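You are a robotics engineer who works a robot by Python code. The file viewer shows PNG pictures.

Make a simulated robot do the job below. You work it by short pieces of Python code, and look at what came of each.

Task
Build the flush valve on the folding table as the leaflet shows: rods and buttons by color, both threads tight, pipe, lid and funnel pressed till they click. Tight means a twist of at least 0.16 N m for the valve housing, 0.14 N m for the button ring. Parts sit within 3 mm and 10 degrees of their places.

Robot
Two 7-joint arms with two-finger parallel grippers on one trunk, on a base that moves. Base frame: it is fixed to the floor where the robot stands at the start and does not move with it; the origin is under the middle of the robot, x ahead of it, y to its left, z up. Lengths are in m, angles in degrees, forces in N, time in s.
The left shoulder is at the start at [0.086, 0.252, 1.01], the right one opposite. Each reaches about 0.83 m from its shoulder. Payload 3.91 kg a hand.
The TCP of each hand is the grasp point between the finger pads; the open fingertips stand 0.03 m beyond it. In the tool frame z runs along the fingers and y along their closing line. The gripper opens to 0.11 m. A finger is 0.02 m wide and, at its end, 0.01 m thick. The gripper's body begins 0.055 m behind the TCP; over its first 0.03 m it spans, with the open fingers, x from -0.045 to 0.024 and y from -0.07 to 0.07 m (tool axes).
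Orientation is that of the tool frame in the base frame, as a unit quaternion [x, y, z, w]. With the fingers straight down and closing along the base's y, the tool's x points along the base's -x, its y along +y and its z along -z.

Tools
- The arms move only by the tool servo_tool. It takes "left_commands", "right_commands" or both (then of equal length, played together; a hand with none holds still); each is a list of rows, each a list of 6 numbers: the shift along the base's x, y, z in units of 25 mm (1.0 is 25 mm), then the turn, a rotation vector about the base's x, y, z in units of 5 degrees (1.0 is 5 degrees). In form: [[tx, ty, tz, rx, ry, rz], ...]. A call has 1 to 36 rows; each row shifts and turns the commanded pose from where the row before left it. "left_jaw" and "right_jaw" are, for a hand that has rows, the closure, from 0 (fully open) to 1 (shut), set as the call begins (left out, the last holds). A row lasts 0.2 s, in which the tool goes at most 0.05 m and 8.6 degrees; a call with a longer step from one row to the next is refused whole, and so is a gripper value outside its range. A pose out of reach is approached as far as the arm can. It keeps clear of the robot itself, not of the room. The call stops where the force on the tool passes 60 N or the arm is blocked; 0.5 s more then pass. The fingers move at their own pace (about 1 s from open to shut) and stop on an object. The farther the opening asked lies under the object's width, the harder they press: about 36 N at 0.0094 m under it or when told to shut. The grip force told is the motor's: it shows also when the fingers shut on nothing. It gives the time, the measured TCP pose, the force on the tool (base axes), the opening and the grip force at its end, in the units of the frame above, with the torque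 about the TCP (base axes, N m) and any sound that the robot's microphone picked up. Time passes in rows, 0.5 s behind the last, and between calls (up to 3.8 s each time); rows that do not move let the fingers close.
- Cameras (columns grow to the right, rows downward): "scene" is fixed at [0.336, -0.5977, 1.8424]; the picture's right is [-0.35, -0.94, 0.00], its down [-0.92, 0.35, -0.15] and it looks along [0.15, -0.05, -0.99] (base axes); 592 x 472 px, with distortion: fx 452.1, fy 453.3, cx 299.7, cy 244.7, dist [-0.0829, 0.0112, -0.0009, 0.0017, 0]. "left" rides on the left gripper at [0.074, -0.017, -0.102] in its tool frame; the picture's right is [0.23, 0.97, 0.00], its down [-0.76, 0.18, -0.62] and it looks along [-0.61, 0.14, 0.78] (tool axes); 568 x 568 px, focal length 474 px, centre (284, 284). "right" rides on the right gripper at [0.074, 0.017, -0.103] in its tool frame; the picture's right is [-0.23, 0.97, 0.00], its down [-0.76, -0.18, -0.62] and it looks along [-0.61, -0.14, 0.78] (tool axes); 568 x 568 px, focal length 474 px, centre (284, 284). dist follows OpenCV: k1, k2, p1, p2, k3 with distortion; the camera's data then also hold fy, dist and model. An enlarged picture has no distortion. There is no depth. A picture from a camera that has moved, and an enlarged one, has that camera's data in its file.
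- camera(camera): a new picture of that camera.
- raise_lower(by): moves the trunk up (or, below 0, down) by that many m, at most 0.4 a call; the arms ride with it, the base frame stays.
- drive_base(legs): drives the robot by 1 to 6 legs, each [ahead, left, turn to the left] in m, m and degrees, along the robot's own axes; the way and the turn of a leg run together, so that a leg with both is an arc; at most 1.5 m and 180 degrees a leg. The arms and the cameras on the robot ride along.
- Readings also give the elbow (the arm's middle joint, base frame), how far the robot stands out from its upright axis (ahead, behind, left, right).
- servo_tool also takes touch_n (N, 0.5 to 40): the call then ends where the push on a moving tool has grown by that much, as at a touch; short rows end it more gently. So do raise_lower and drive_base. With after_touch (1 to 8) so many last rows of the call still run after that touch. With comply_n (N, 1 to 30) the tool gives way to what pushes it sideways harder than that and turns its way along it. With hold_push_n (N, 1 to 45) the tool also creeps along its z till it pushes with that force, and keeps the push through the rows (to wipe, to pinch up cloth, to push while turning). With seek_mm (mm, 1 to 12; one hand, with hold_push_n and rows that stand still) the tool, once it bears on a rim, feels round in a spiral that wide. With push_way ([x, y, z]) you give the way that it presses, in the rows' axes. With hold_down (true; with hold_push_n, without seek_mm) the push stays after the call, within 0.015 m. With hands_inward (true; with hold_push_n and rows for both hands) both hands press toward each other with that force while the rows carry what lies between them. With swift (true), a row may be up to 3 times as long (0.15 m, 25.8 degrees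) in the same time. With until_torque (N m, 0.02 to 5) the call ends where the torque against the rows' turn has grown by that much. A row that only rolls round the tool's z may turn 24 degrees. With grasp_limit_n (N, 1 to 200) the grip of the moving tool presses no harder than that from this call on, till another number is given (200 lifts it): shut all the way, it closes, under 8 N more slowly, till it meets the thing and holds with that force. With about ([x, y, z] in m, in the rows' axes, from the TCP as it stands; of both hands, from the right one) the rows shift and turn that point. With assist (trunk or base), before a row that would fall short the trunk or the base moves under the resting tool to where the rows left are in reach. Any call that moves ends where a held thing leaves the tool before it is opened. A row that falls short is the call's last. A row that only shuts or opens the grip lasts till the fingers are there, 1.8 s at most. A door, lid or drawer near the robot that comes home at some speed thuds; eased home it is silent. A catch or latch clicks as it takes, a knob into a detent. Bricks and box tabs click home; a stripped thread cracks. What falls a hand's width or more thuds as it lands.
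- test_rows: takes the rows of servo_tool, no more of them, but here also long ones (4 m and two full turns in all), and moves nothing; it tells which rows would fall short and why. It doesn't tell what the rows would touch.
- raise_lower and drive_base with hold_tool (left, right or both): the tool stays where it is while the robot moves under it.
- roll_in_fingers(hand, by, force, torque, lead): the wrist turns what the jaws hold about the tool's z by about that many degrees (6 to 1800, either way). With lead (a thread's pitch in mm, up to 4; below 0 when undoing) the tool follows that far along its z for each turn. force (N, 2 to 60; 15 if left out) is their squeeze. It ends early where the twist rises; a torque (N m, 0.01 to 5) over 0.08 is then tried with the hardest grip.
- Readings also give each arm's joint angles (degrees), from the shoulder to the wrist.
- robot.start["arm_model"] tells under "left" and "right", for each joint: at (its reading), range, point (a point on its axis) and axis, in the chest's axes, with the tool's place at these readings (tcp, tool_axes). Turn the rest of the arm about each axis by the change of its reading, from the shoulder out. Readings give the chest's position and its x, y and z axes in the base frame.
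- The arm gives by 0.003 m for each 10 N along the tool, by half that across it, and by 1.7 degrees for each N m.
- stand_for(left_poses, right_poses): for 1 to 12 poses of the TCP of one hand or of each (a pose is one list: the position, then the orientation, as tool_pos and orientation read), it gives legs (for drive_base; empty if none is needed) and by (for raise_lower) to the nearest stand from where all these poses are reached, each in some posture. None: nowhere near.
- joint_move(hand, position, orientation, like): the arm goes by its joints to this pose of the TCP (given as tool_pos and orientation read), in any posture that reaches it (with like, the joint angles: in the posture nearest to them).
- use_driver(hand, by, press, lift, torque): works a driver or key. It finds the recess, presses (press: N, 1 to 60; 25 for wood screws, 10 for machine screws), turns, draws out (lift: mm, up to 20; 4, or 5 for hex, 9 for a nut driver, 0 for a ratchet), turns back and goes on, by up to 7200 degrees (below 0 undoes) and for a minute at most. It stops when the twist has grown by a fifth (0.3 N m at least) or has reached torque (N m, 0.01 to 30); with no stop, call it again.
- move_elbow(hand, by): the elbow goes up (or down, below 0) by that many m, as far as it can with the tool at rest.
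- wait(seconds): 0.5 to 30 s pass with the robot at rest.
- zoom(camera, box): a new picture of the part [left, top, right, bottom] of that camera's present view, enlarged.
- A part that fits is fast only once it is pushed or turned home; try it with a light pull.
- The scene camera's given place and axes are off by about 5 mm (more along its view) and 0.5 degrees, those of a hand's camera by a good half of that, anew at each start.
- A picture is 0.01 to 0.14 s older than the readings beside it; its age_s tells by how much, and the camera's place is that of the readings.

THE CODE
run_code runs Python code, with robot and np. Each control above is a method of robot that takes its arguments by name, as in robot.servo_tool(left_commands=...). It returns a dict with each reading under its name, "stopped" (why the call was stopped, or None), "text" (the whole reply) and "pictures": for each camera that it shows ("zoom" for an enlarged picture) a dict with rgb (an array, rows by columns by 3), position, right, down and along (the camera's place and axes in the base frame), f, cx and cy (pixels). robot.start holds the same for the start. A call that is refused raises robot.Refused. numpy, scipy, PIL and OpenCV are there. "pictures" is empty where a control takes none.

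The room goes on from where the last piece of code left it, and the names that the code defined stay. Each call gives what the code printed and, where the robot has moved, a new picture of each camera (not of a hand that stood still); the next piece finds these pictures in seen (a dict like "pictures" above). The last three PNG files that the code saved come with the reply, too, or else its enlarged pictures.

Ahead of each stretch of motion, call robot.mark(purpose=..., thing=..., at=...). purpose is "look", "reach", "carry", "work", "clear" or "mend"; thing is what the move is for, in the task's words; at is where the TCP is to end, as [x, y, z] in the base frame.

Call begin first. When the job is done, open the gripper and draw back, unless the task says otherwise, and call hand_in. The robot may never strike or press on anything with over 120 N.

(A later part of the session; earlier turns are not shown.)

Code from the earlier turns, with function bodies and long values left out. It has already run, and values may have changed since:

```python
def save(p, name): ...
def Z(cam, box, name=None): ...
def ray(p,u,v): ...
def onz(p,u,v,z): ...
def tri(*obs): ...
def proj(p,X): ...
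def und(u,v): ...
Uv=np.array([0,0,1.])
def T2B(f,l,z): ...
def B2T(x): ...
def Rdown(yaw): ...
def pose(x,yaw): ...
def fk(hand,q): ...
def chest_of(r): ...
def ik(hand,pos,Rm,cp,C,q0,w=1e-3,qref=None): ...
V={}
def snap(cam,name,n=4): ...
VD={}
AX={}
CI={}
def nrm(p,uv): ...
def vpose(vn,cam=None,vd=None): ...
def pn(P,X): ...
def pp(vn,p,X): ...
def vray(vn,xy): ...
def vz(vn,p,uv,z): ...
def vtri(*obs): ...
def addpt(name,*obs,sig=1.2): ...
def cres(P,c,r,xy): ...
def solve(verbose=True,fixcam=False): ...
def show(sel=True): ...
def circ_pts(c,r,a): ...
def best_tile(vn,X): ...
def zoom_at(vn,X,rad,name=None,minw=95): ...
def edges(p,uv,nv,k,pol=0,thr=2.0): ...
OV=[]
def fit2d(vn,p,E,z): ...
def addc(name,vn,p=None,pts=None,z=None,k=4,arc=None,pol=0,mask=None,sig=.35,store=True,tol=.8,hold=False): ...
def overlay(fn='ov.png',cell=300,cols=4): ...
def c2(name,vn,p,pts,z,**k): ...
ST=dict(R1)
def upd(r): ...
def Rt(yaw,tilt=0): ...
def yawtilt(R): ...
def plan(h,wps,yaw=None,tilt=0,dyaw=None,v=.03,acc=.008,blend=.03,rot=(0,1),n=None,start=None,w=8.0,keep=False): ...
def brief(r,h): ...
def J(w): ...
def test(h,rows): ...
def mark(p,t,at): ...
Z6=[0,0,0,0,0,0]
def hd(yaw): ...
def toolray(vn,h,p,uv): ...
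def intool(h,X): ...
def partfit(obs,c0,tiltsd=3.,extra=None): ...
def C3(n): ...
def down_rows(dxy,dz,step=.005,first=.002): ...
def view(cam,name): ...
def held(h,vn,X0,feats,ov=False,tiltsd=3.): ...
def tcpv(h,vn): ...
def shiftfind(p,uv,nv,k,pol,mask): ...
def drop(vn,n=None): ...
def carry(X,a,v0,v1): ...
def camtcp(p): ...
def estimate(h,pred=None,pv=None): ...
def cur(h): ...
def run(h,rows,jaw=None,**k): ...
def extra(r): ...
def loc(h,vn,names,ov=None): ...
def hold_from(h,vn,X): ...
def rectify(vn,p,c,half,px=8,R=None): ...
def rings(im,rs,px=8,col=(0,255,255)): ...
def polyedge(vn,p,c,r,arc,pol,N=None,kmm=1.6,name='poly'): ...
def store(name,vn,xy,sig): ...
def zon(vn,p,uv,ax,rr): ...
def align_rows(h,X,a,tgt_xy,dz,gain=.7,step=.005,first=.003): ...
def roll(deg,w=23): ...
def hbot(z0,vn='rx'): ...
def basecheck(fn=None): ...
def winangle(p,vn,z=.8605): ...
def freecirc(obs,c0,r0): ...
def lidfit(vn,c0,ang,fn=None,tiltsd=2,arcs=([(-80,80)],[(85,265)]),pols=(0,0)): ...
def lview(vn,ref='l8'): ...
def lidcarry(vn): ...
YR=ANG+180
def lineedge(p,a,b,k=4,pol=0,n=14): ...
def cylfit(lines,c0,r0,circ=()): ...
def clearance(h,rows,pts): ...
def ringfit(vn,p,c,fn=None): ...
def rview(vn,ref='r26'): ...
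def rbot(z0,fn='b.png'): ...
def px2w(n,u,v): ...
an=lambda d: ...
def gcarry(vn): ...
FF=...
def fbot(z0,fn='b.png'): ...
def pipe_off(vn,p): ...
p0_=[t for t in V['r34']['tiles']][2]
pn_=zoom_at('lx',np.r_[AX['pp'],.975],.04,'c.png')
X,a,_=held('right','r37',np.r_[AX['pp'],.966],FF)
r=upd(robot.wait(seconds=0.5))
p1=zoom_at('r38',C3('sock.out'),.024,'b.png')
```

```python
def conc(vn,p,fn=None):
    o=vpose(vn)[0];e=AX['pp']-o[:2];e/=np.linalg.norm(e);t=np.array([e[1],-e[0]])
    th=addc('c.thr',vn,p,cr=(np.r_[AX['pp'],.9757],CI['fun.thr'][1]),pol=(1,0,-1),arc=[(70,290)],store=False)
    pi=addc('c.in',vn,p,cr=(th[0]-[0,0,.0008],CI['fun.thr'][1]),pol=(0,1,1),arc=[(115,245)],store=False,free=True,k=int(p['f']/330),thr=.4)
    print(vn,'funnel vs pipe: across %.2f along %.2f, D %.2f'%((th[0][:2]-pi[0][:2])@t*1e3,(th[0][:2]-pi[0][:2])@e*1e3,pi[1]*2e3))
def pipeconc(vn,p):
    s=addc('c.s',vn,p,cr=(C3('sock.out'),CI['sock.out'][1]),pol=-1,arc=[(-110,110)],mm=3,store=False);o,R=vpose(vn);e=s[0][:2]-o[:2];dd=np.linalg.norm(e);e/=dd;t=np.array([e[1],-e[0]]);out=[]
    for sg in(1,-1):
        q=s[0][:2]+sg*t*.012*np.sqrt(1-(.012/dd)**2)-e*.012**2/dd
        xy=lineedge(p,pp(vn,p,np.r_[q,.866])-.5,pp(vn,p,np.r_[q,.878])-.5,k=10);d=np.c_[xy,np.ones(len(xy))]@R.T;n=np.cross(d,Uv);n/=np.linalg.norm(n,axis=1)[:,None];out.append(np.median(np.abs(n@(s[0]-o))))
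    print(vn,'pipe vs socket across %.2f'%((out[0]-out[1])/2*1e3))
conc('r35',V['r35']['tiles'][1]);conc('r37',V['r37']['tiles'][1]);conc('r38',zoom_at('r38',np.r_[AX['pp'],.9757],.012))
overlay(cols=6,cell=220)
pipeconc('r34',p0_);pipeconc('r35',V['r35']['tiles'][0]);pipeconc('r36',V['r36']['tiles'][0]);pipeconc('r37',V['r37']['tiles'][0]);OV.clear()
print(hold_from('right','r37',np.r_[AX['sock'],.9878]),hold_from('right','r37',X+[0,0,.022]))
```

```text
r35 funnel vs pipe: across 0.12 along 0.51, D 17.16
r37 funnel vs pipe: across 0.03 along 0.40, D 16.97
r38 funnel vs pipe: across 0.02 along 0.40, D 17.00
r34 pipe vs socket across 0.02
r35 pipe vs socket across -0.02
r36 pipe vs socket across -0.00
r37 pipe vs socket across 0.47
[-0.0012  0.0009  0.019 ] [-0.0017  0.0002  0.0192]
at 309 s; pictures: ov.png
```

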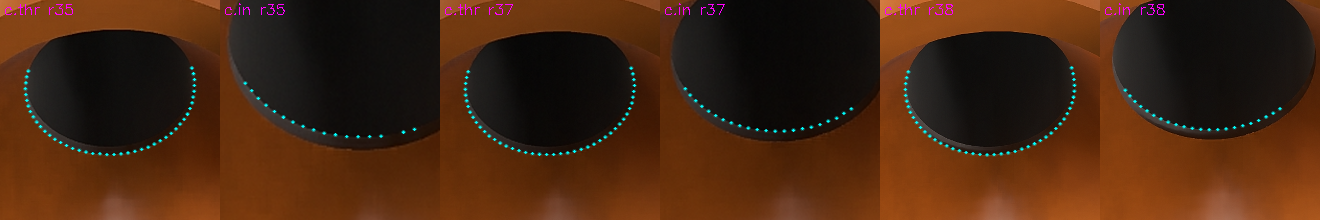

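```python
mark('mend','press the pipe till it clicks',cur('right')[0])
sh=cur('right')[1].apply([0,.0010,0])
r=run('right',[[sh[0]/.025,sh[1]/.025,0,0,0,0]]+[Z6]*5,jaw=1,grasp_limit_n=200)
r=run('right',[[0,0,-.05,0,0,0]]*5+[Z6]*3)
def look(vn):
    view('right',vn);p=zoom_at(vn,C3('sock.out'),.026,'b.png');pipeconc(vn,p);OV.clear()
look('r39')
```

```text
right t 310.7 pos [0.5234, -0.6, 1.0027] yaw 69.7 tilt 7.9 F [2.9, -1.4, 9.1] T [0.01, -0.04, -0.03] w 0.0371 gf 35.7 q [111.4, 28.3, -80.3, 109.0, 90.9, -90.7, -9.4]
   >> left_mean force: [0.28, -0.18, 0.03]
   >> right_mean force: [2.27, -1.27, 8.78]
   est [ 0.5233 -0.6002  1.0032]
right t 312.4 pos [0.5234, -0.6, 1.0014] yaw 69.5 tilt 8.4 F [4.3, -2.9, 19.8] T [0.0, -0.13, -0.03] w 0.037 gf 35.4 q [111.2, 28.4, -80.2, 109.3, 90.4, -90.5, -9.2]
   >> left_mean force: [0.14, 0.6, -0.02]
   >> right_mean force: [3.02, -2.08, 20.02]
   est [ 0.5231 -0.6     1.0016]
r39 pipe vs socket across 0.39
at 312 s; pictures: scene, right, b.png
```

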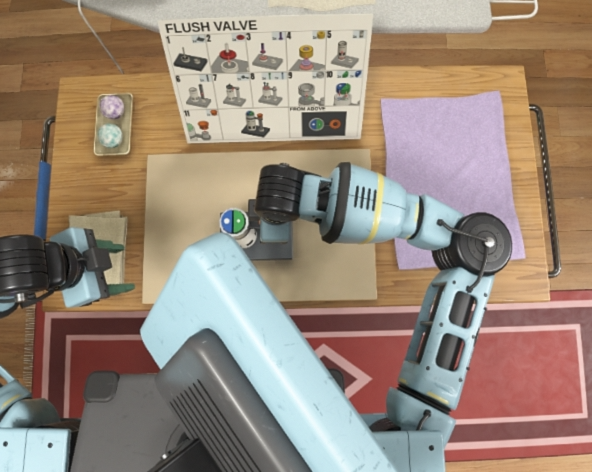

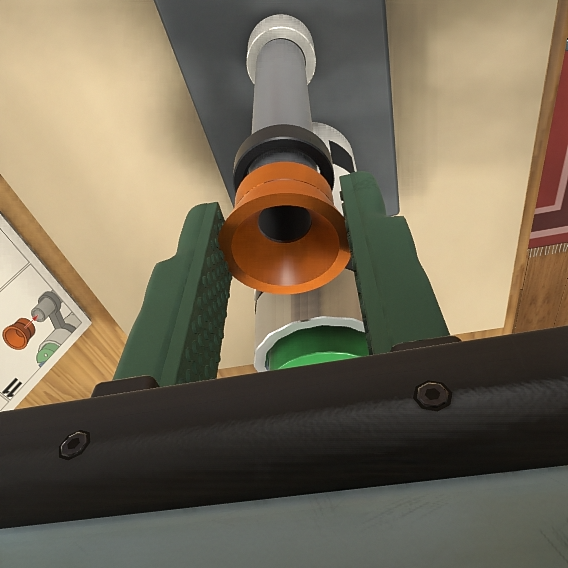

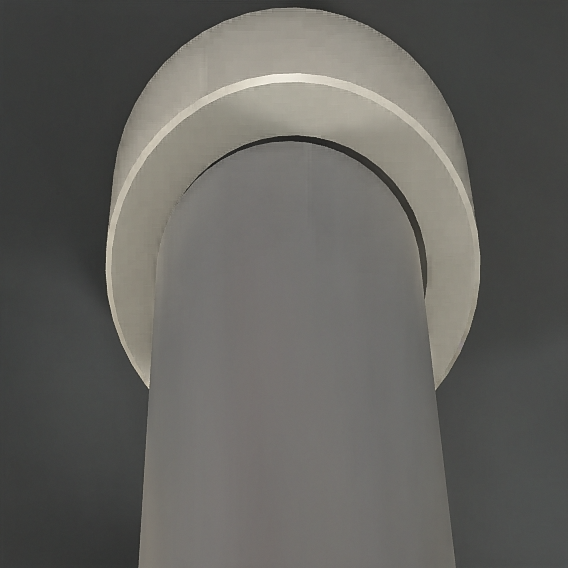

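```python
def step(dx,dy,dz,n=3):
    r=run('right',[[dx/25/n,dy/25/n,dz/25/n,0,0,0]]*n+[Z6]*4);return np.array(r['right_mean force']),r
mark('work','light pull on funnel and pipe',cur('right')[0])
f,r=step(.85,0,4.0,4)
if 'heard' not in r:
    f,r=step(np.clip(f[0]/5,-.4,.4),np.clip(f[1]/5,-.4,.4),2.5)
look('r40')
```

```text
right t 314.1 pos [0.5236, -0.6, 1.0014] yaw 69.6 tilt 8.2 F [0.8, -1.3, 10.4] T [0.04, -0.19, -0.03] w 0.037 gf 35.4 q [111.3, 28.3, -80.2, 109.2, 90.5, -90.6, -9.3]
   >> left_mean force: [0.27, 0.05, 0.24]
   >> right_mean force: [1.38, -1.5, 9.98]
   est [ 0.5235 -0.6004  1.0021]
right t 315.6 pos [0.5237, -0.6, 1.0013] yaw 69.6 tilt 8.0 F [1.0, -0.8, 5.9] T [0.0, -0.28, -0.04] w 0.037 gf 35.6 q [111.3, 28.3, -80.2, 109.2, 90.4, -90.7, -9.3]
   >> left_mean force: [0.2, -0.09, -0.24]
   >> right_mean force: [1.15, -1.43, 6.11]
   est [ 0.5235 -0.6004  1.0021]
r40 pipe vs socket across 0.42
at 316 s; pictures: scene, b.png
```

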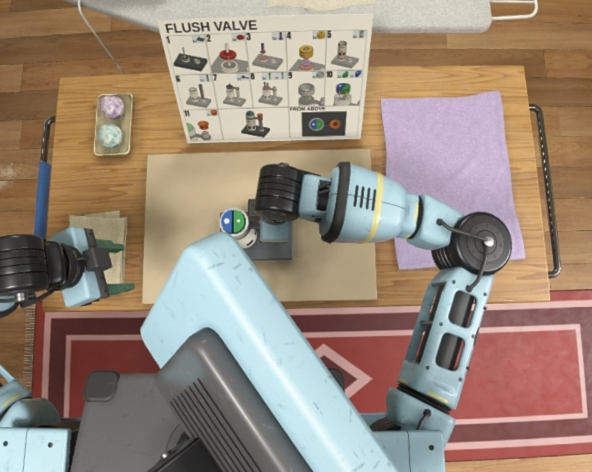

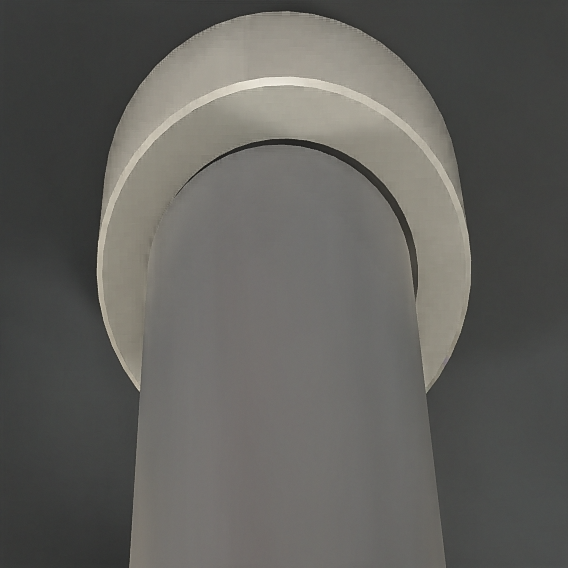

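```python
def nullstep(dz,gain=1.,n=3):
    f=np.array(ST['right_mean force']);T=np.array(ST['right_torque']);d=np.clip(f[:2]/4.5*gain,-.5,.5);T=np.where(np.abs(T)>.06,T,0);a=np.clip(T*1.7*gain,-.5,.5)
    r=run('right',[[d[0]/25/n,d[1]/25/n,dz/25/n,a[0]/5/n,a[1]/5/n,0]]*n+[Z6]*4);return np.array(r['right_mean force']),r
f,r=nullstep(1.8)
if 'heard' not in r: f,r=nullstep(min(1.8,(f[2]+.3)/2.2))
look('r41')
```

```text
right t 317.1 pos [0.5237, -0.6004, 1.0013] yaw 69.5 tilt 8.2 F [0.4, 2.1, 2.1] T [0.05, -0.16, 0.0] w 0.037 gf 35.4 q [111.1, 28.5, -80.1, 109.1, 90.7, -90.6, -9.6]
   >> left_mean force: [-0.14, 0.02, -0.17]
   >> right_mean force: [0.67, 2.49, 2.35]
   est [ 0.5237 -0.6006  1.0029]
right t 318.6 pos [0.524, -0.5999, 1.0037] yaw 69.5 tilt 8.2 F [0.2, 0.3, 1.1] T [-0.02, 0.02, -0.02] w 0.037 gf 35.2 q [111.3, 28.3, -80.0, 109.0, 90.8, -90.8, -9.5]
   >> left_mean force: [-0.34, -0.04, -0.07]
   >> right_mean force: [-0.5, -0.16, 0.16]
   >> heard: pop
   est [ 0.5237 -0.5999  1.0038]
r41 pipe vs socket across 0.14
at 319 s; pictures: scene, b.png
```

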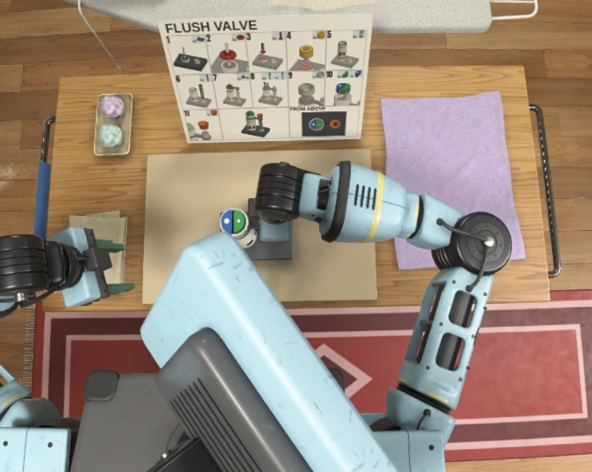

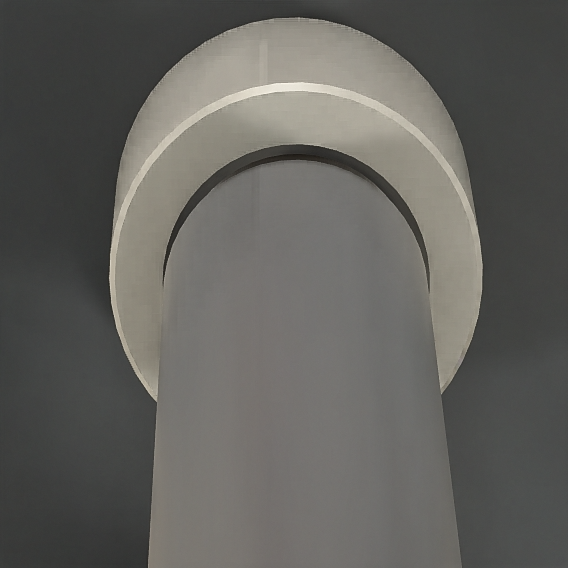

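```python
mark('mend','press the pipe till it clicks',cur('right')[0]-[0,0,.002])
r=run('right',[[0,0,-.05,0,0,0]]*6+[Z6]*3)
look('r42')
```

```text
right t 320.5 pos [0.5243, -0.5999, 1.0038] yaw 69.5 tilt 8.4 F [-0.7, -0.9, 15.3] T [-0.03, 0.05, 0.03] w 0.037 gf 35.1 q [111.0, 28.5, -79.9, 109.2, 90.4, -90.5, -9.5]
   >> left_mean force: [-0.53, -0.14, -0.17]
   >> right_mean force: [-1.5, -0.83, 14.85]
   >> heard: snap
   est [ 0.5231 -0.6     1.0034]
r42 pipe vs socket across 0.02
at 321 s; pictures: scene, b.png
```

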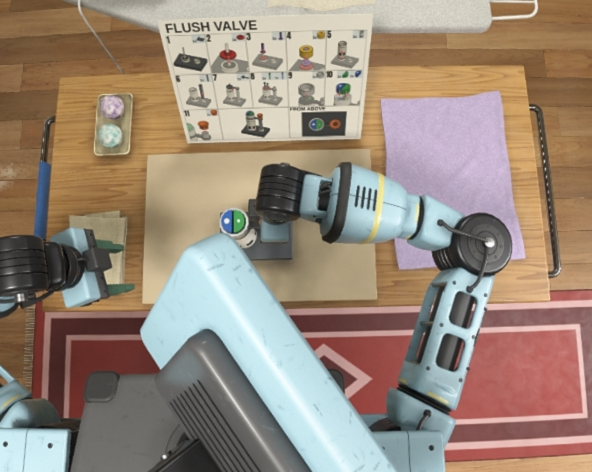

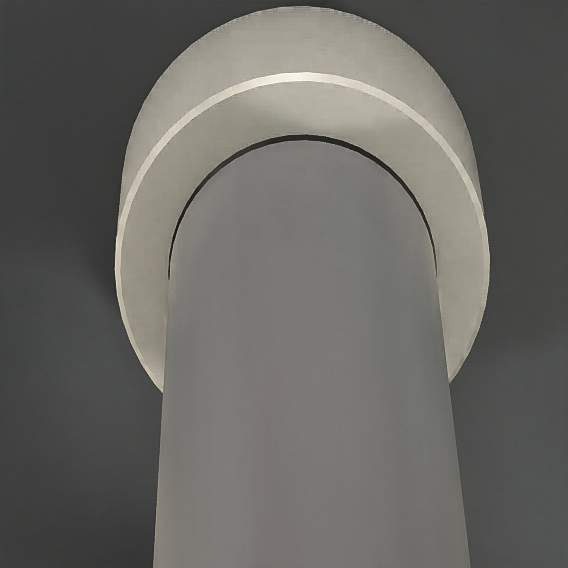

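```python
mark('clear','funnel',cur('right')[0])
r=run('right',[Z6]*7,jaw=1,grasp_limit_n=1)
look('r43')
```

```text
right t 322.0 pos [0.523, -0.6005, 0.9962] yaw 69.5 tilt 8.1 F [0.0, -0.2, 2.3] T [-0.01, -0.02, -0.01] w 0.038 gf 3.1 q [110.6, 28.4, -80.5, 109.5, 89.6, -90.2, -9.2]
   >> left_mean force: [-0.19, -0.01, 0.03]
   >> right_mean force: [-0.44, -0.15, 5.51]
   >> heard: pop
   est [ 0.5232 -0.5998  0.9995]
r43 pipe vs socket across 0.19
at 322 s; pictures: scene, right, b.png
```

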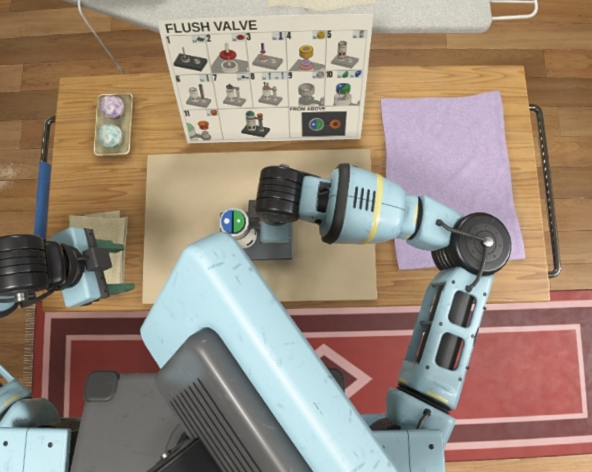

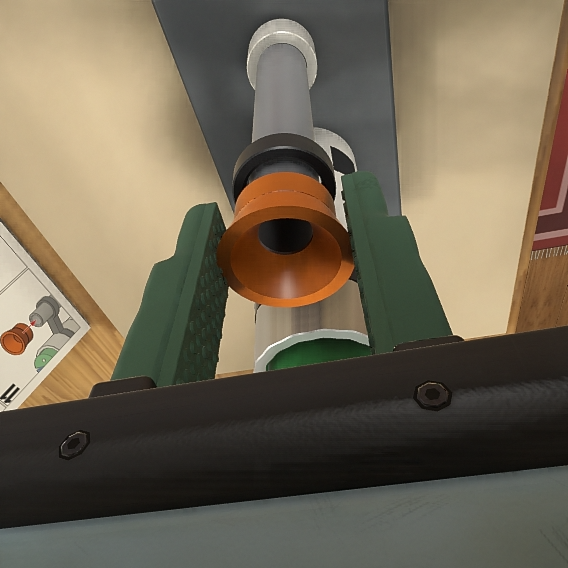

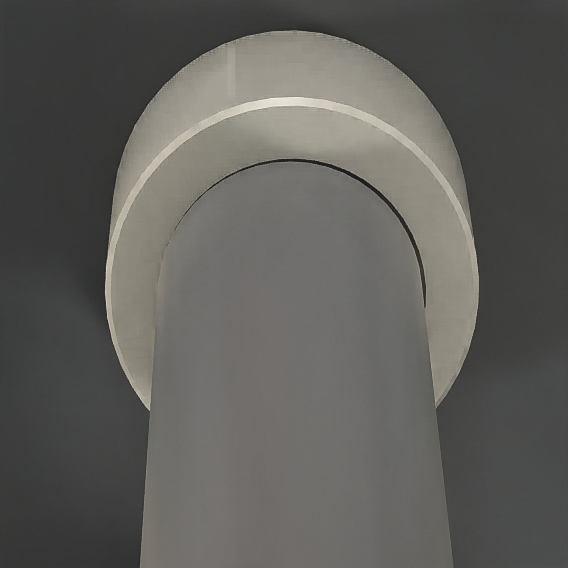

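```python
p34=V['r34']['tiles'][0]
addc('lp.out','r34',p34,[(133,150),(280,25),(426,150)],z=.9555,arc=[(88,125),(235,272)],pol=0,k=3)
p43=zoom_at('r43',np.r_[AX['pp'],.972],.034,'a.png')
solve(['lp'])
o=addc('lp.out','r43',p43,arc=[(80,105),(255,280)],pol=0,store=False);print(o[:2] if o else None)
addc('sock.out','r43',V['r43']['tiles'][0],pol=-1,arc=[(-110,110)],mm=3);solve(False);print(VD['r43'])
conc('r43',zoom_at('r43',np.r_[AX['pp'],.9757],.014));overlay('b.png')
X,a,obs=held('right','r43',np.r_[AX['pp'],.966],FF);print(AX['sock'],AX['pp'])
lview('lx','l17e');pn_=zoom_at('lx',np.r_[AX['pp'],.975],.04,'c.png');print(pipe_off('lx',pn_));OV.clear()
```

```text
rms 0.267 n 4437 it 0
scene [-4.81  6.39  2.96] [ 0.081 -0.34   0.925] +- [0.65 0.66 1.13] [0.037 0.036 0.042]
left [0.15 0.62 2.77] [ 0.018  0.129 -0.099] +- [0.26 0.59 0.7 ] [0.041 0.038 0.038]
right [-0.01 -1.43 -1.04] [ 0.222 -0.086 -0.264] +- [0.21 0.59 0.66] [0.029 0.035 0.036]
  high yel.out l1 0.81
  A lp [ 0.5247 -0.5971] [6.1  9.99] {'out': (0.9555, 34.28)}
(array([ 0.5246, -0.5963,  0.9555]), np.float64(0.017091574664384716))
rms 0.267 n 4467 it 2
scene [-4.81  6.38  2.88] [ 0.079 -0.34   0.925] +- [0.65 0.66 1.12] [0.037 0.036 0.042]
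left [0.14 0.64 2.73] [ 0.018  0.128 -0.099] +- [0.26 0.59 0.7 ] [0.041 0.038 0.038]
right [-0.02 -1.42 -1.11] [ 0.224 -0.086 -0.265] +- [0.21 0.59 0.66] [0.029 0.035 0.036]
  high yel.out l1 0.81
[-0.     -0.0009  0.0002 -0.0003 -0.     -0.0001]
r43 funnel vs pipe: across 0.02 along 0.45, D 16.97
part [ 0.5253 -0.5962  0.9654] lean deg [0.17 0.08] rms 0.18 sd [0.07 0.1  0.1 ] [0.33 0.32]
[ 0.5248 -0.5968] [ 0.5247 -0.5969]
[-0.14 -1.16]
at 322 s; pictures: a.png, b.png, c.png
```

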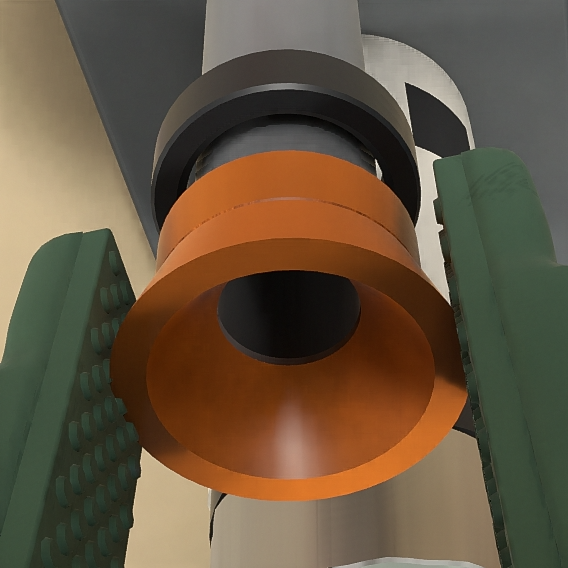

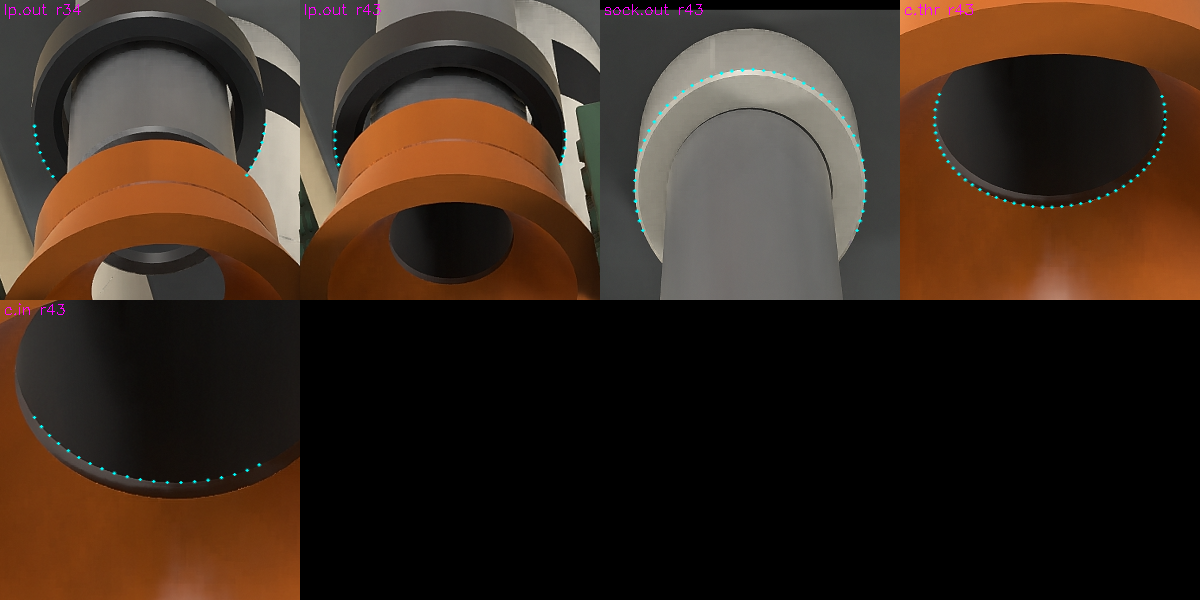

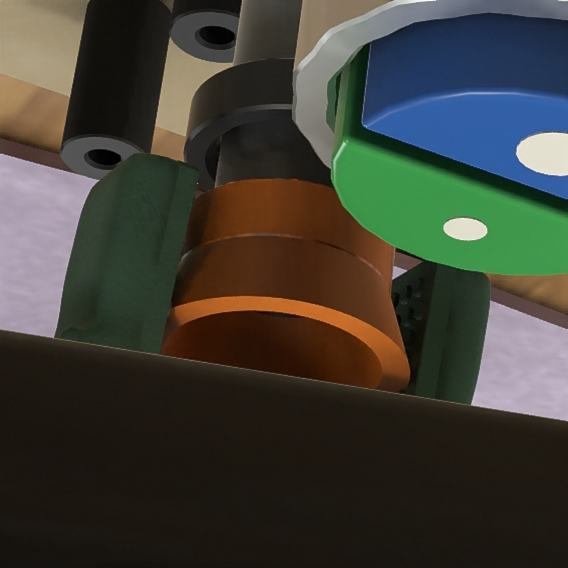

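```python
estimate('right',camtcp(V['r43']['full'])+VD['r43'][:3],.15)
ZR=.9879;g=np.r_[AX['pp'],ZR+.030+.005]
mark('mend','press pipe and funnel home with the fingertips',np.r_[AX['pp'],ZR+.030])
rows=[Z6]+plan('right',[g],yaw=YR,tilt=0,v=.008,acc=.003,rot=(.15,1));print(len(rows))
r=run('right',rows,jaw=J(.052),grasp_limit_n=200)
r=run('right',[Z6],jaw=J(.029))
look('r44');addc('sock.out','r44',V['r44']['tiles'][0],pol=-1,arc=[(-110,110)],mm=3);addc('gp.dot','r44',zoom_at('r44',C3('gp.dot'),.012),pol=(-1,0,-1),mm=3,sig=.6);OV.clear();solve(False)
zoom_at('r44',np.r_[AX['pp'],.98],.034,'a.png');lview('lx','l17e');pn_=zoom_at('lx',np.r_[AX['pp'],.975],.04,'c.png')
X,a,obs=held('right','r44',np.r_[AX['pp'],.966],[(FF[0][0],FF[0][1],.026,dict(pol=(-1,0,1),arc=[(150,210)]))]+FF[1:]);print(hold_from('right','r44',X+a*FF[0][0]),hold_from('right','r44',np.r_[AX['pp'],ZR]),cur('right')[1].as_matrix()[:,2])
```

```text
7
right t 323.9 pos [0.5267, -0.5973, 1.0212] yaw 70.0 tilt 0.2 F [-0.4, 0.3, -0.2] T [-0.01, 0.02, 0.0] w 0.0519 gf 0.0 q [115.3, 23.1, -81.3, 104.8, 93.1, -98.3, -8.3]
   >> heard: snap
   est [ 0.5255 -0.5964  1.0224]
right t 324.7 pos [0.5263, -0.5971, 1.021] yaw 70.0 tilt 0.2 F [0.5, -0.1, -0.5] T [-0.01, -0.03, -0.03] w 0.0293 gf 0.0 q [115.3, 23.1, -81.3, 104.9, 93.1, -98.3, -8.2]
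   >> left_mean force: [0.11, -0.09, 0.09]
   >> right_mean force: [0.02, 0.5, -0.2]
   est [ 0.5257 -0.5962  1.022 ]
r44 pipe vs socket across 0.23
rms 0.269 n 4521 it 3
scene [-4.83  6.42  2.99] [ 0.078 -0.339  0.925] +- [0.64 0.66 1.12] [0.036 0.036 0.042]
left [0.13 0.54 2.82] [ 0.019  0.127 -0.099] +- [0.26 0.59 0.7 ] [0.041 0.038 0.038]
right [-0.03 -1.54 -1.03] [ 0.225 -0.087 -0.266] +- [0.21 0.59 0.65] [0.029 0.035 0.036]
  high yel.out l1 0.81
part [ 0.5252 -0.5966  0.9654] lean deg [-0.28 -0.4 ] rms 0.14 sd [0.05 0.06 0.14] [0.6  0.47]
[0.0012 0.0004 0.0345] [0.0014 0.0007 0.0342] [-0.0034  0.0049 -1.    ]
at 325 s; pictures: scene, right, b.png, a.png, c.png
```

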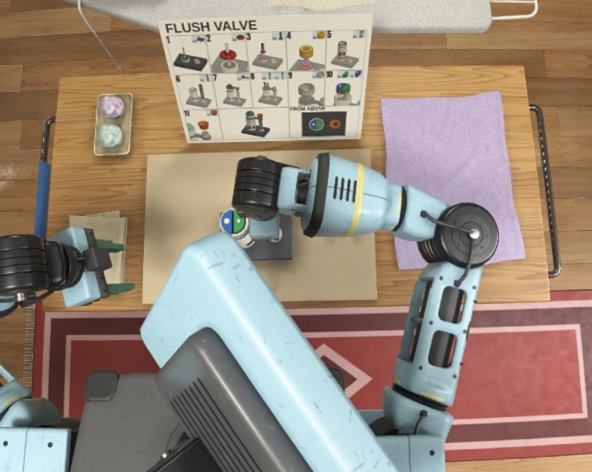

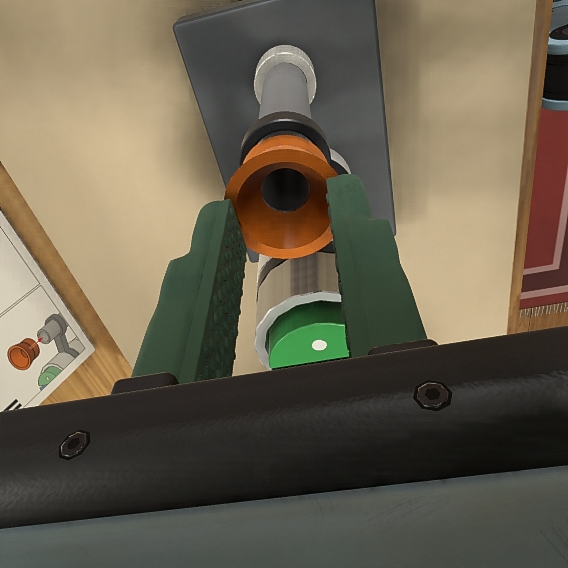

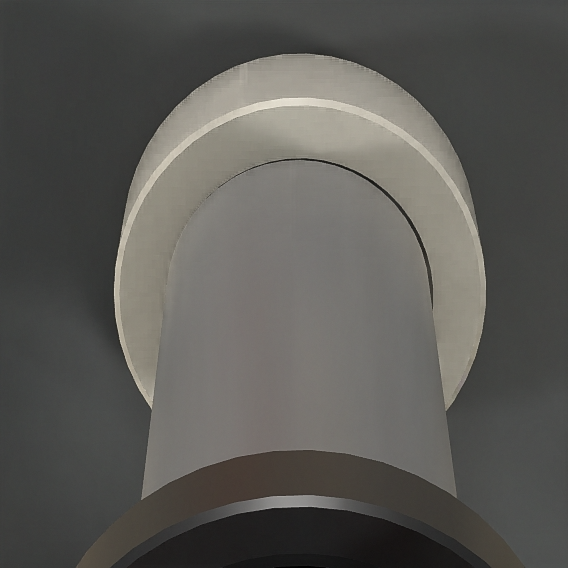

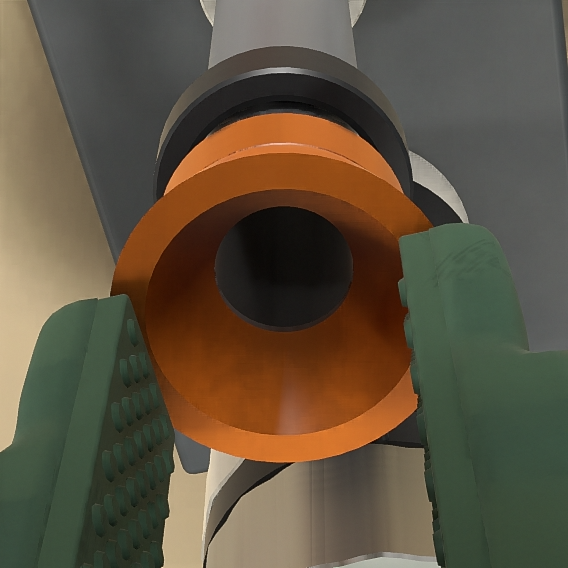

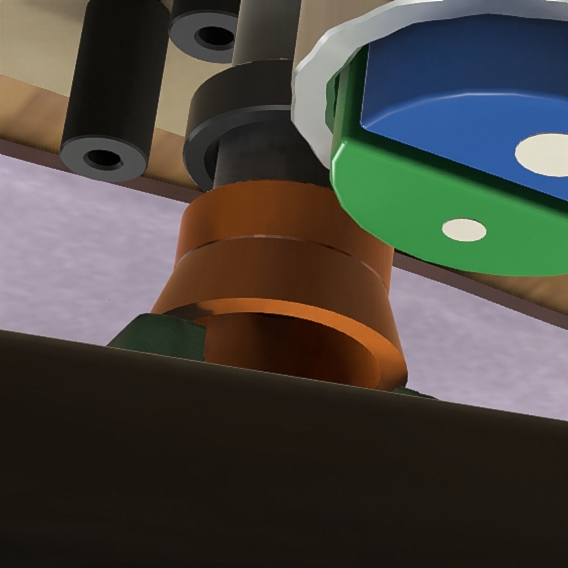

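```python
mark('work','press pipe and funnel home',np.r_[AX['pp'],ZR+.030])
sh=cur('right')[1].apply([.0012,.0007,0])
r=run('right',[[sh[0]/.025,sh[1]/.025,-.06,0,0,0]]+[[0,0,-.06,0,0,0]]*7+[Z6]*3)
look('r45')
```

```text
right t 327.0 pos [0.5238, -0.5976, 1.0188] yaw 70.0 tilt 0.2 F [-1.1, -0.7, 19.3] T [-0.13, -0.01, 0.01] w 0.0293 gf 0.0 q [114.8, 23.5, -81.3, 105.6, 92.4, -98.1, -8.0]
   >> left_mean force: [-0.38, 0.07, 0.17]
   >> right_mean force: [-0.64, -1.06, 19.75]
   est [ 0.5238 -0.5971  1.0191]
r45 pipe vs socket across 0.23
at 327 s; pictures: scene, b.png
```

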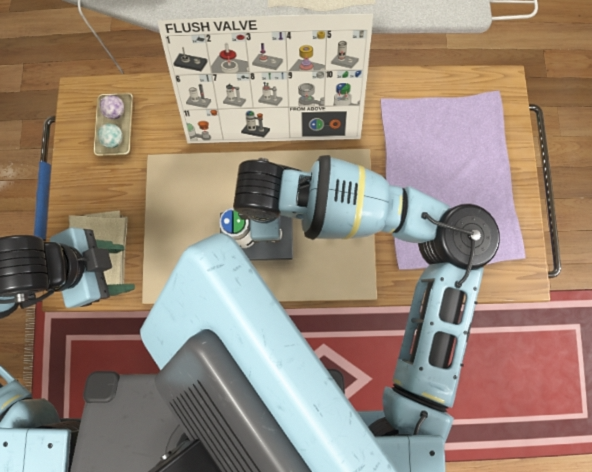

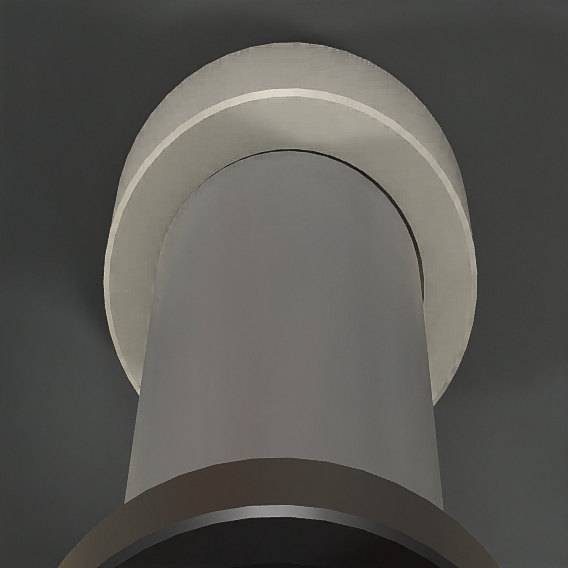

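```python
mark('clear','funnel',cur('right')[0]+[0,0,.075])
r=run('right',[[0,0,x/25,0,0,0] for x in(14,22,22,16,8,3)])
look('r46');conc('r46',zoom_at('r46',np.r_[AX['pp'],.9757],.016));OV.clear()
zoom_at('r46',np.r_[(AX['pp']+AX['rt'])/2,.985],.07,'a.png')
```

```text
right t 328.6 pos [0.5238, -0.5973, 1.0954] yaw 70.1 tilt 0.2 F [-0.1, -0.7, -0.2] T [0.03, -0.03, 0.0] w 0.0293 gf 0.1 q [124.8, 22.7, -80.4, 101.9, 102.5, -101.0, -9.1]
   est [ 0.5235 -0.597   1.0982]
r46 pipe vs socket across 0.22
r46 funnel vs pipe: across 0.00 along 0.18, D 16.88
at 329 s; pictures: scene, right, b.png, a.png
```

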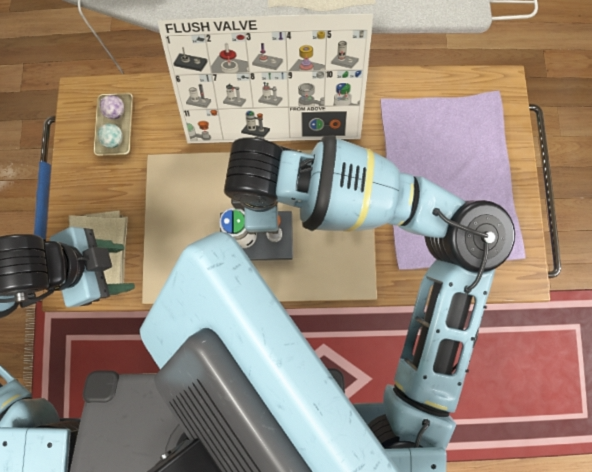

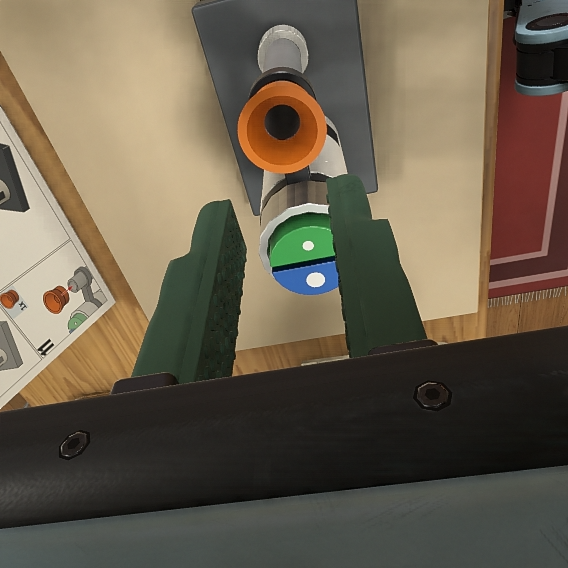

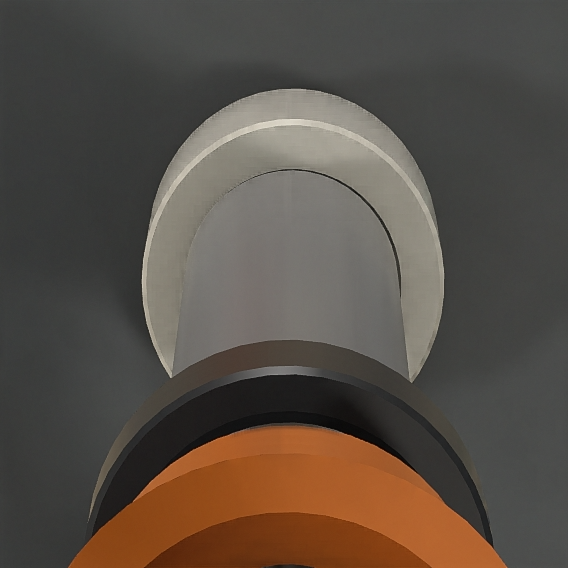

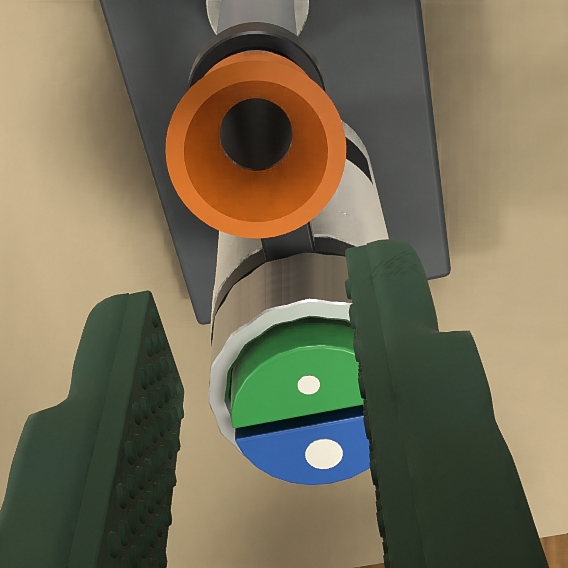

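```python
g=T2B(.66,-.58,1.12)
print(g, cur('right'))
rows=plan('right',[g],keep=True)
print(len(rows))
print(test('right',rows))
```

```text
[ 0.4285 -0.767   1.12  ] (array([ 0.5235, -0.597 ,  1.0982]), Rotation.from_matrix(array([[-0.3412, -0.94  , -0.0034],
                            [-0.94  ,  0.3412,  0.0049],
                            [-0.0034,  0.0049, -1.    ]])))
12
test: every row is in reach
None
at 329 s; pictures: scene
```

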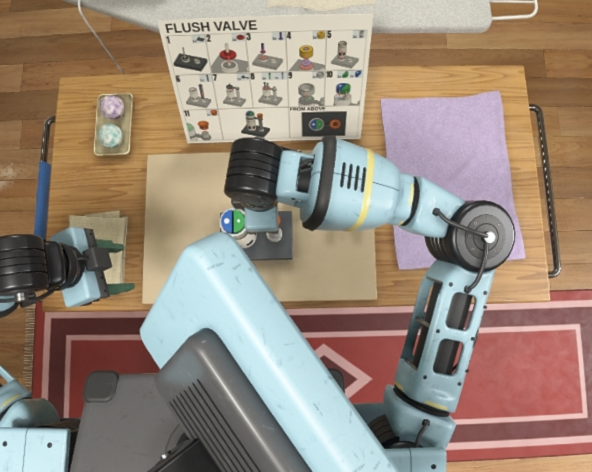

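```python
mark('clear','flush valve',g)
r=run('right',rows,jaw=0)
Z('scene',[205,190,305,270],'a.png')
Z('scene',[160,10,380,150],'b.png')
```

```text
right t 331.4 pos [0.4299, -0.7672, 1.1165] yaw 70.2 tilt 0.2 F [0.8, -0.2, -0.2] T [-0.03, -0.03, -0.01] w 0.1101 gf 0.0 q [128.2, 54.8, -78.9, 116.6, 107.6, -105.8, -25.3]
   est [ 0.429  -0.7677  1.1178]
at 331 s; pictures: scene, right, a.png, b.png
```

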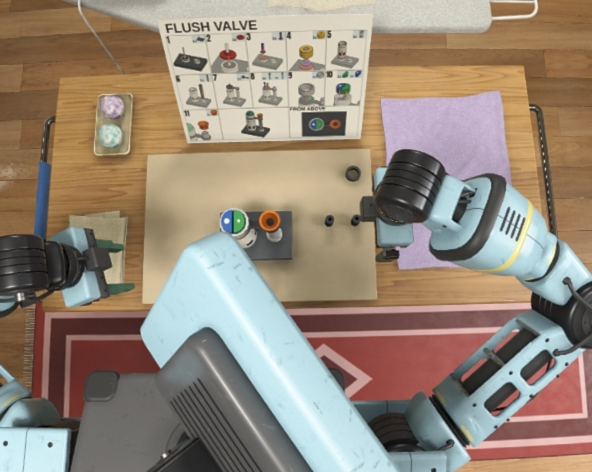

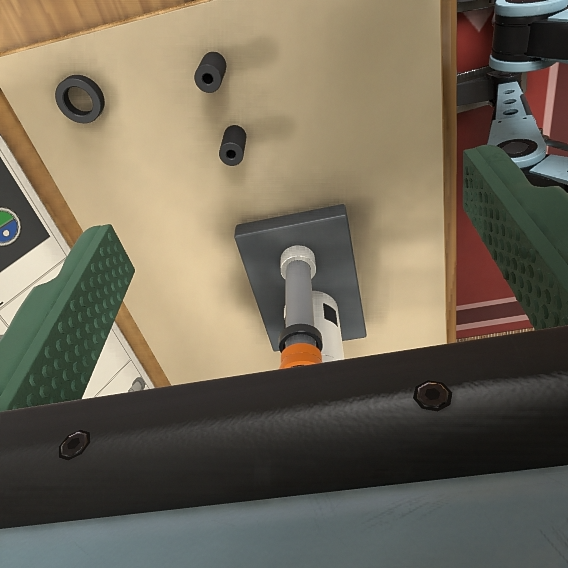

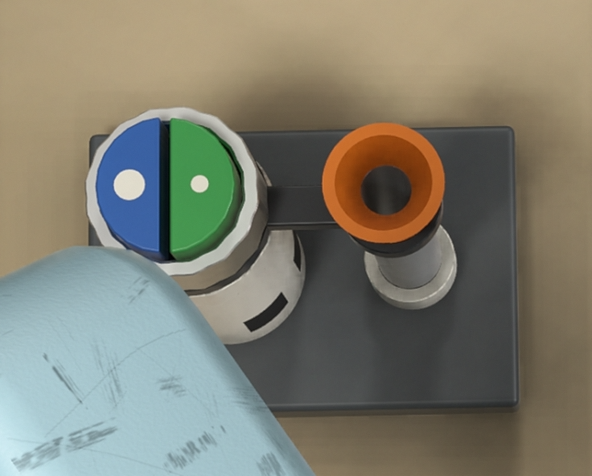

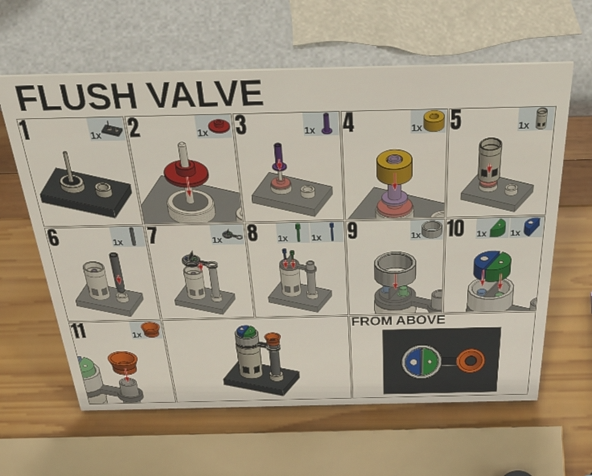

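```python
Z('right',[245,230,365,370],'a.png')
Z('right',[260,305,345,375],'b.png')
Z('scene',[40,50,560,320],'c.png')
```

```text
at 331 s; pictures: a.png, b.png, c.png
```

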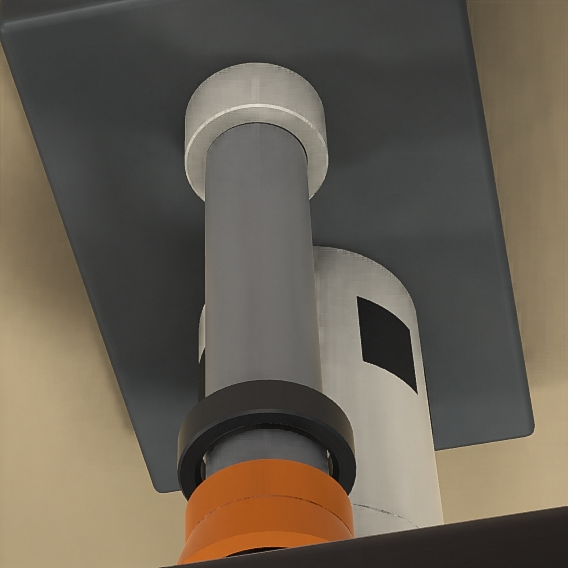

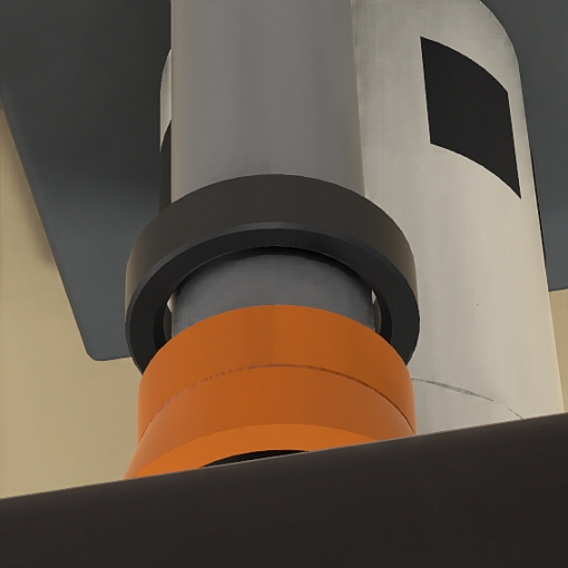

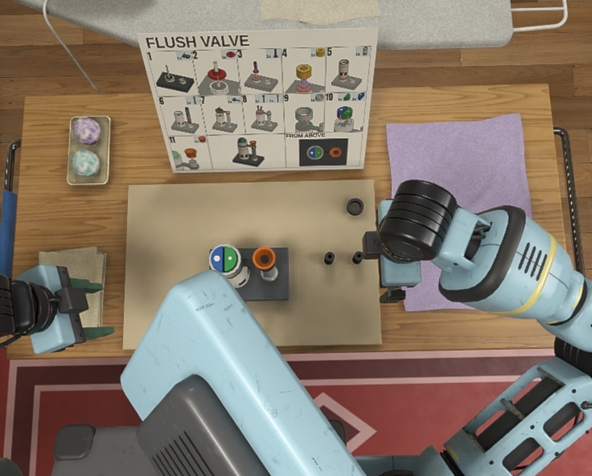

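Request:
hand_in()

```text
Handed in.
```

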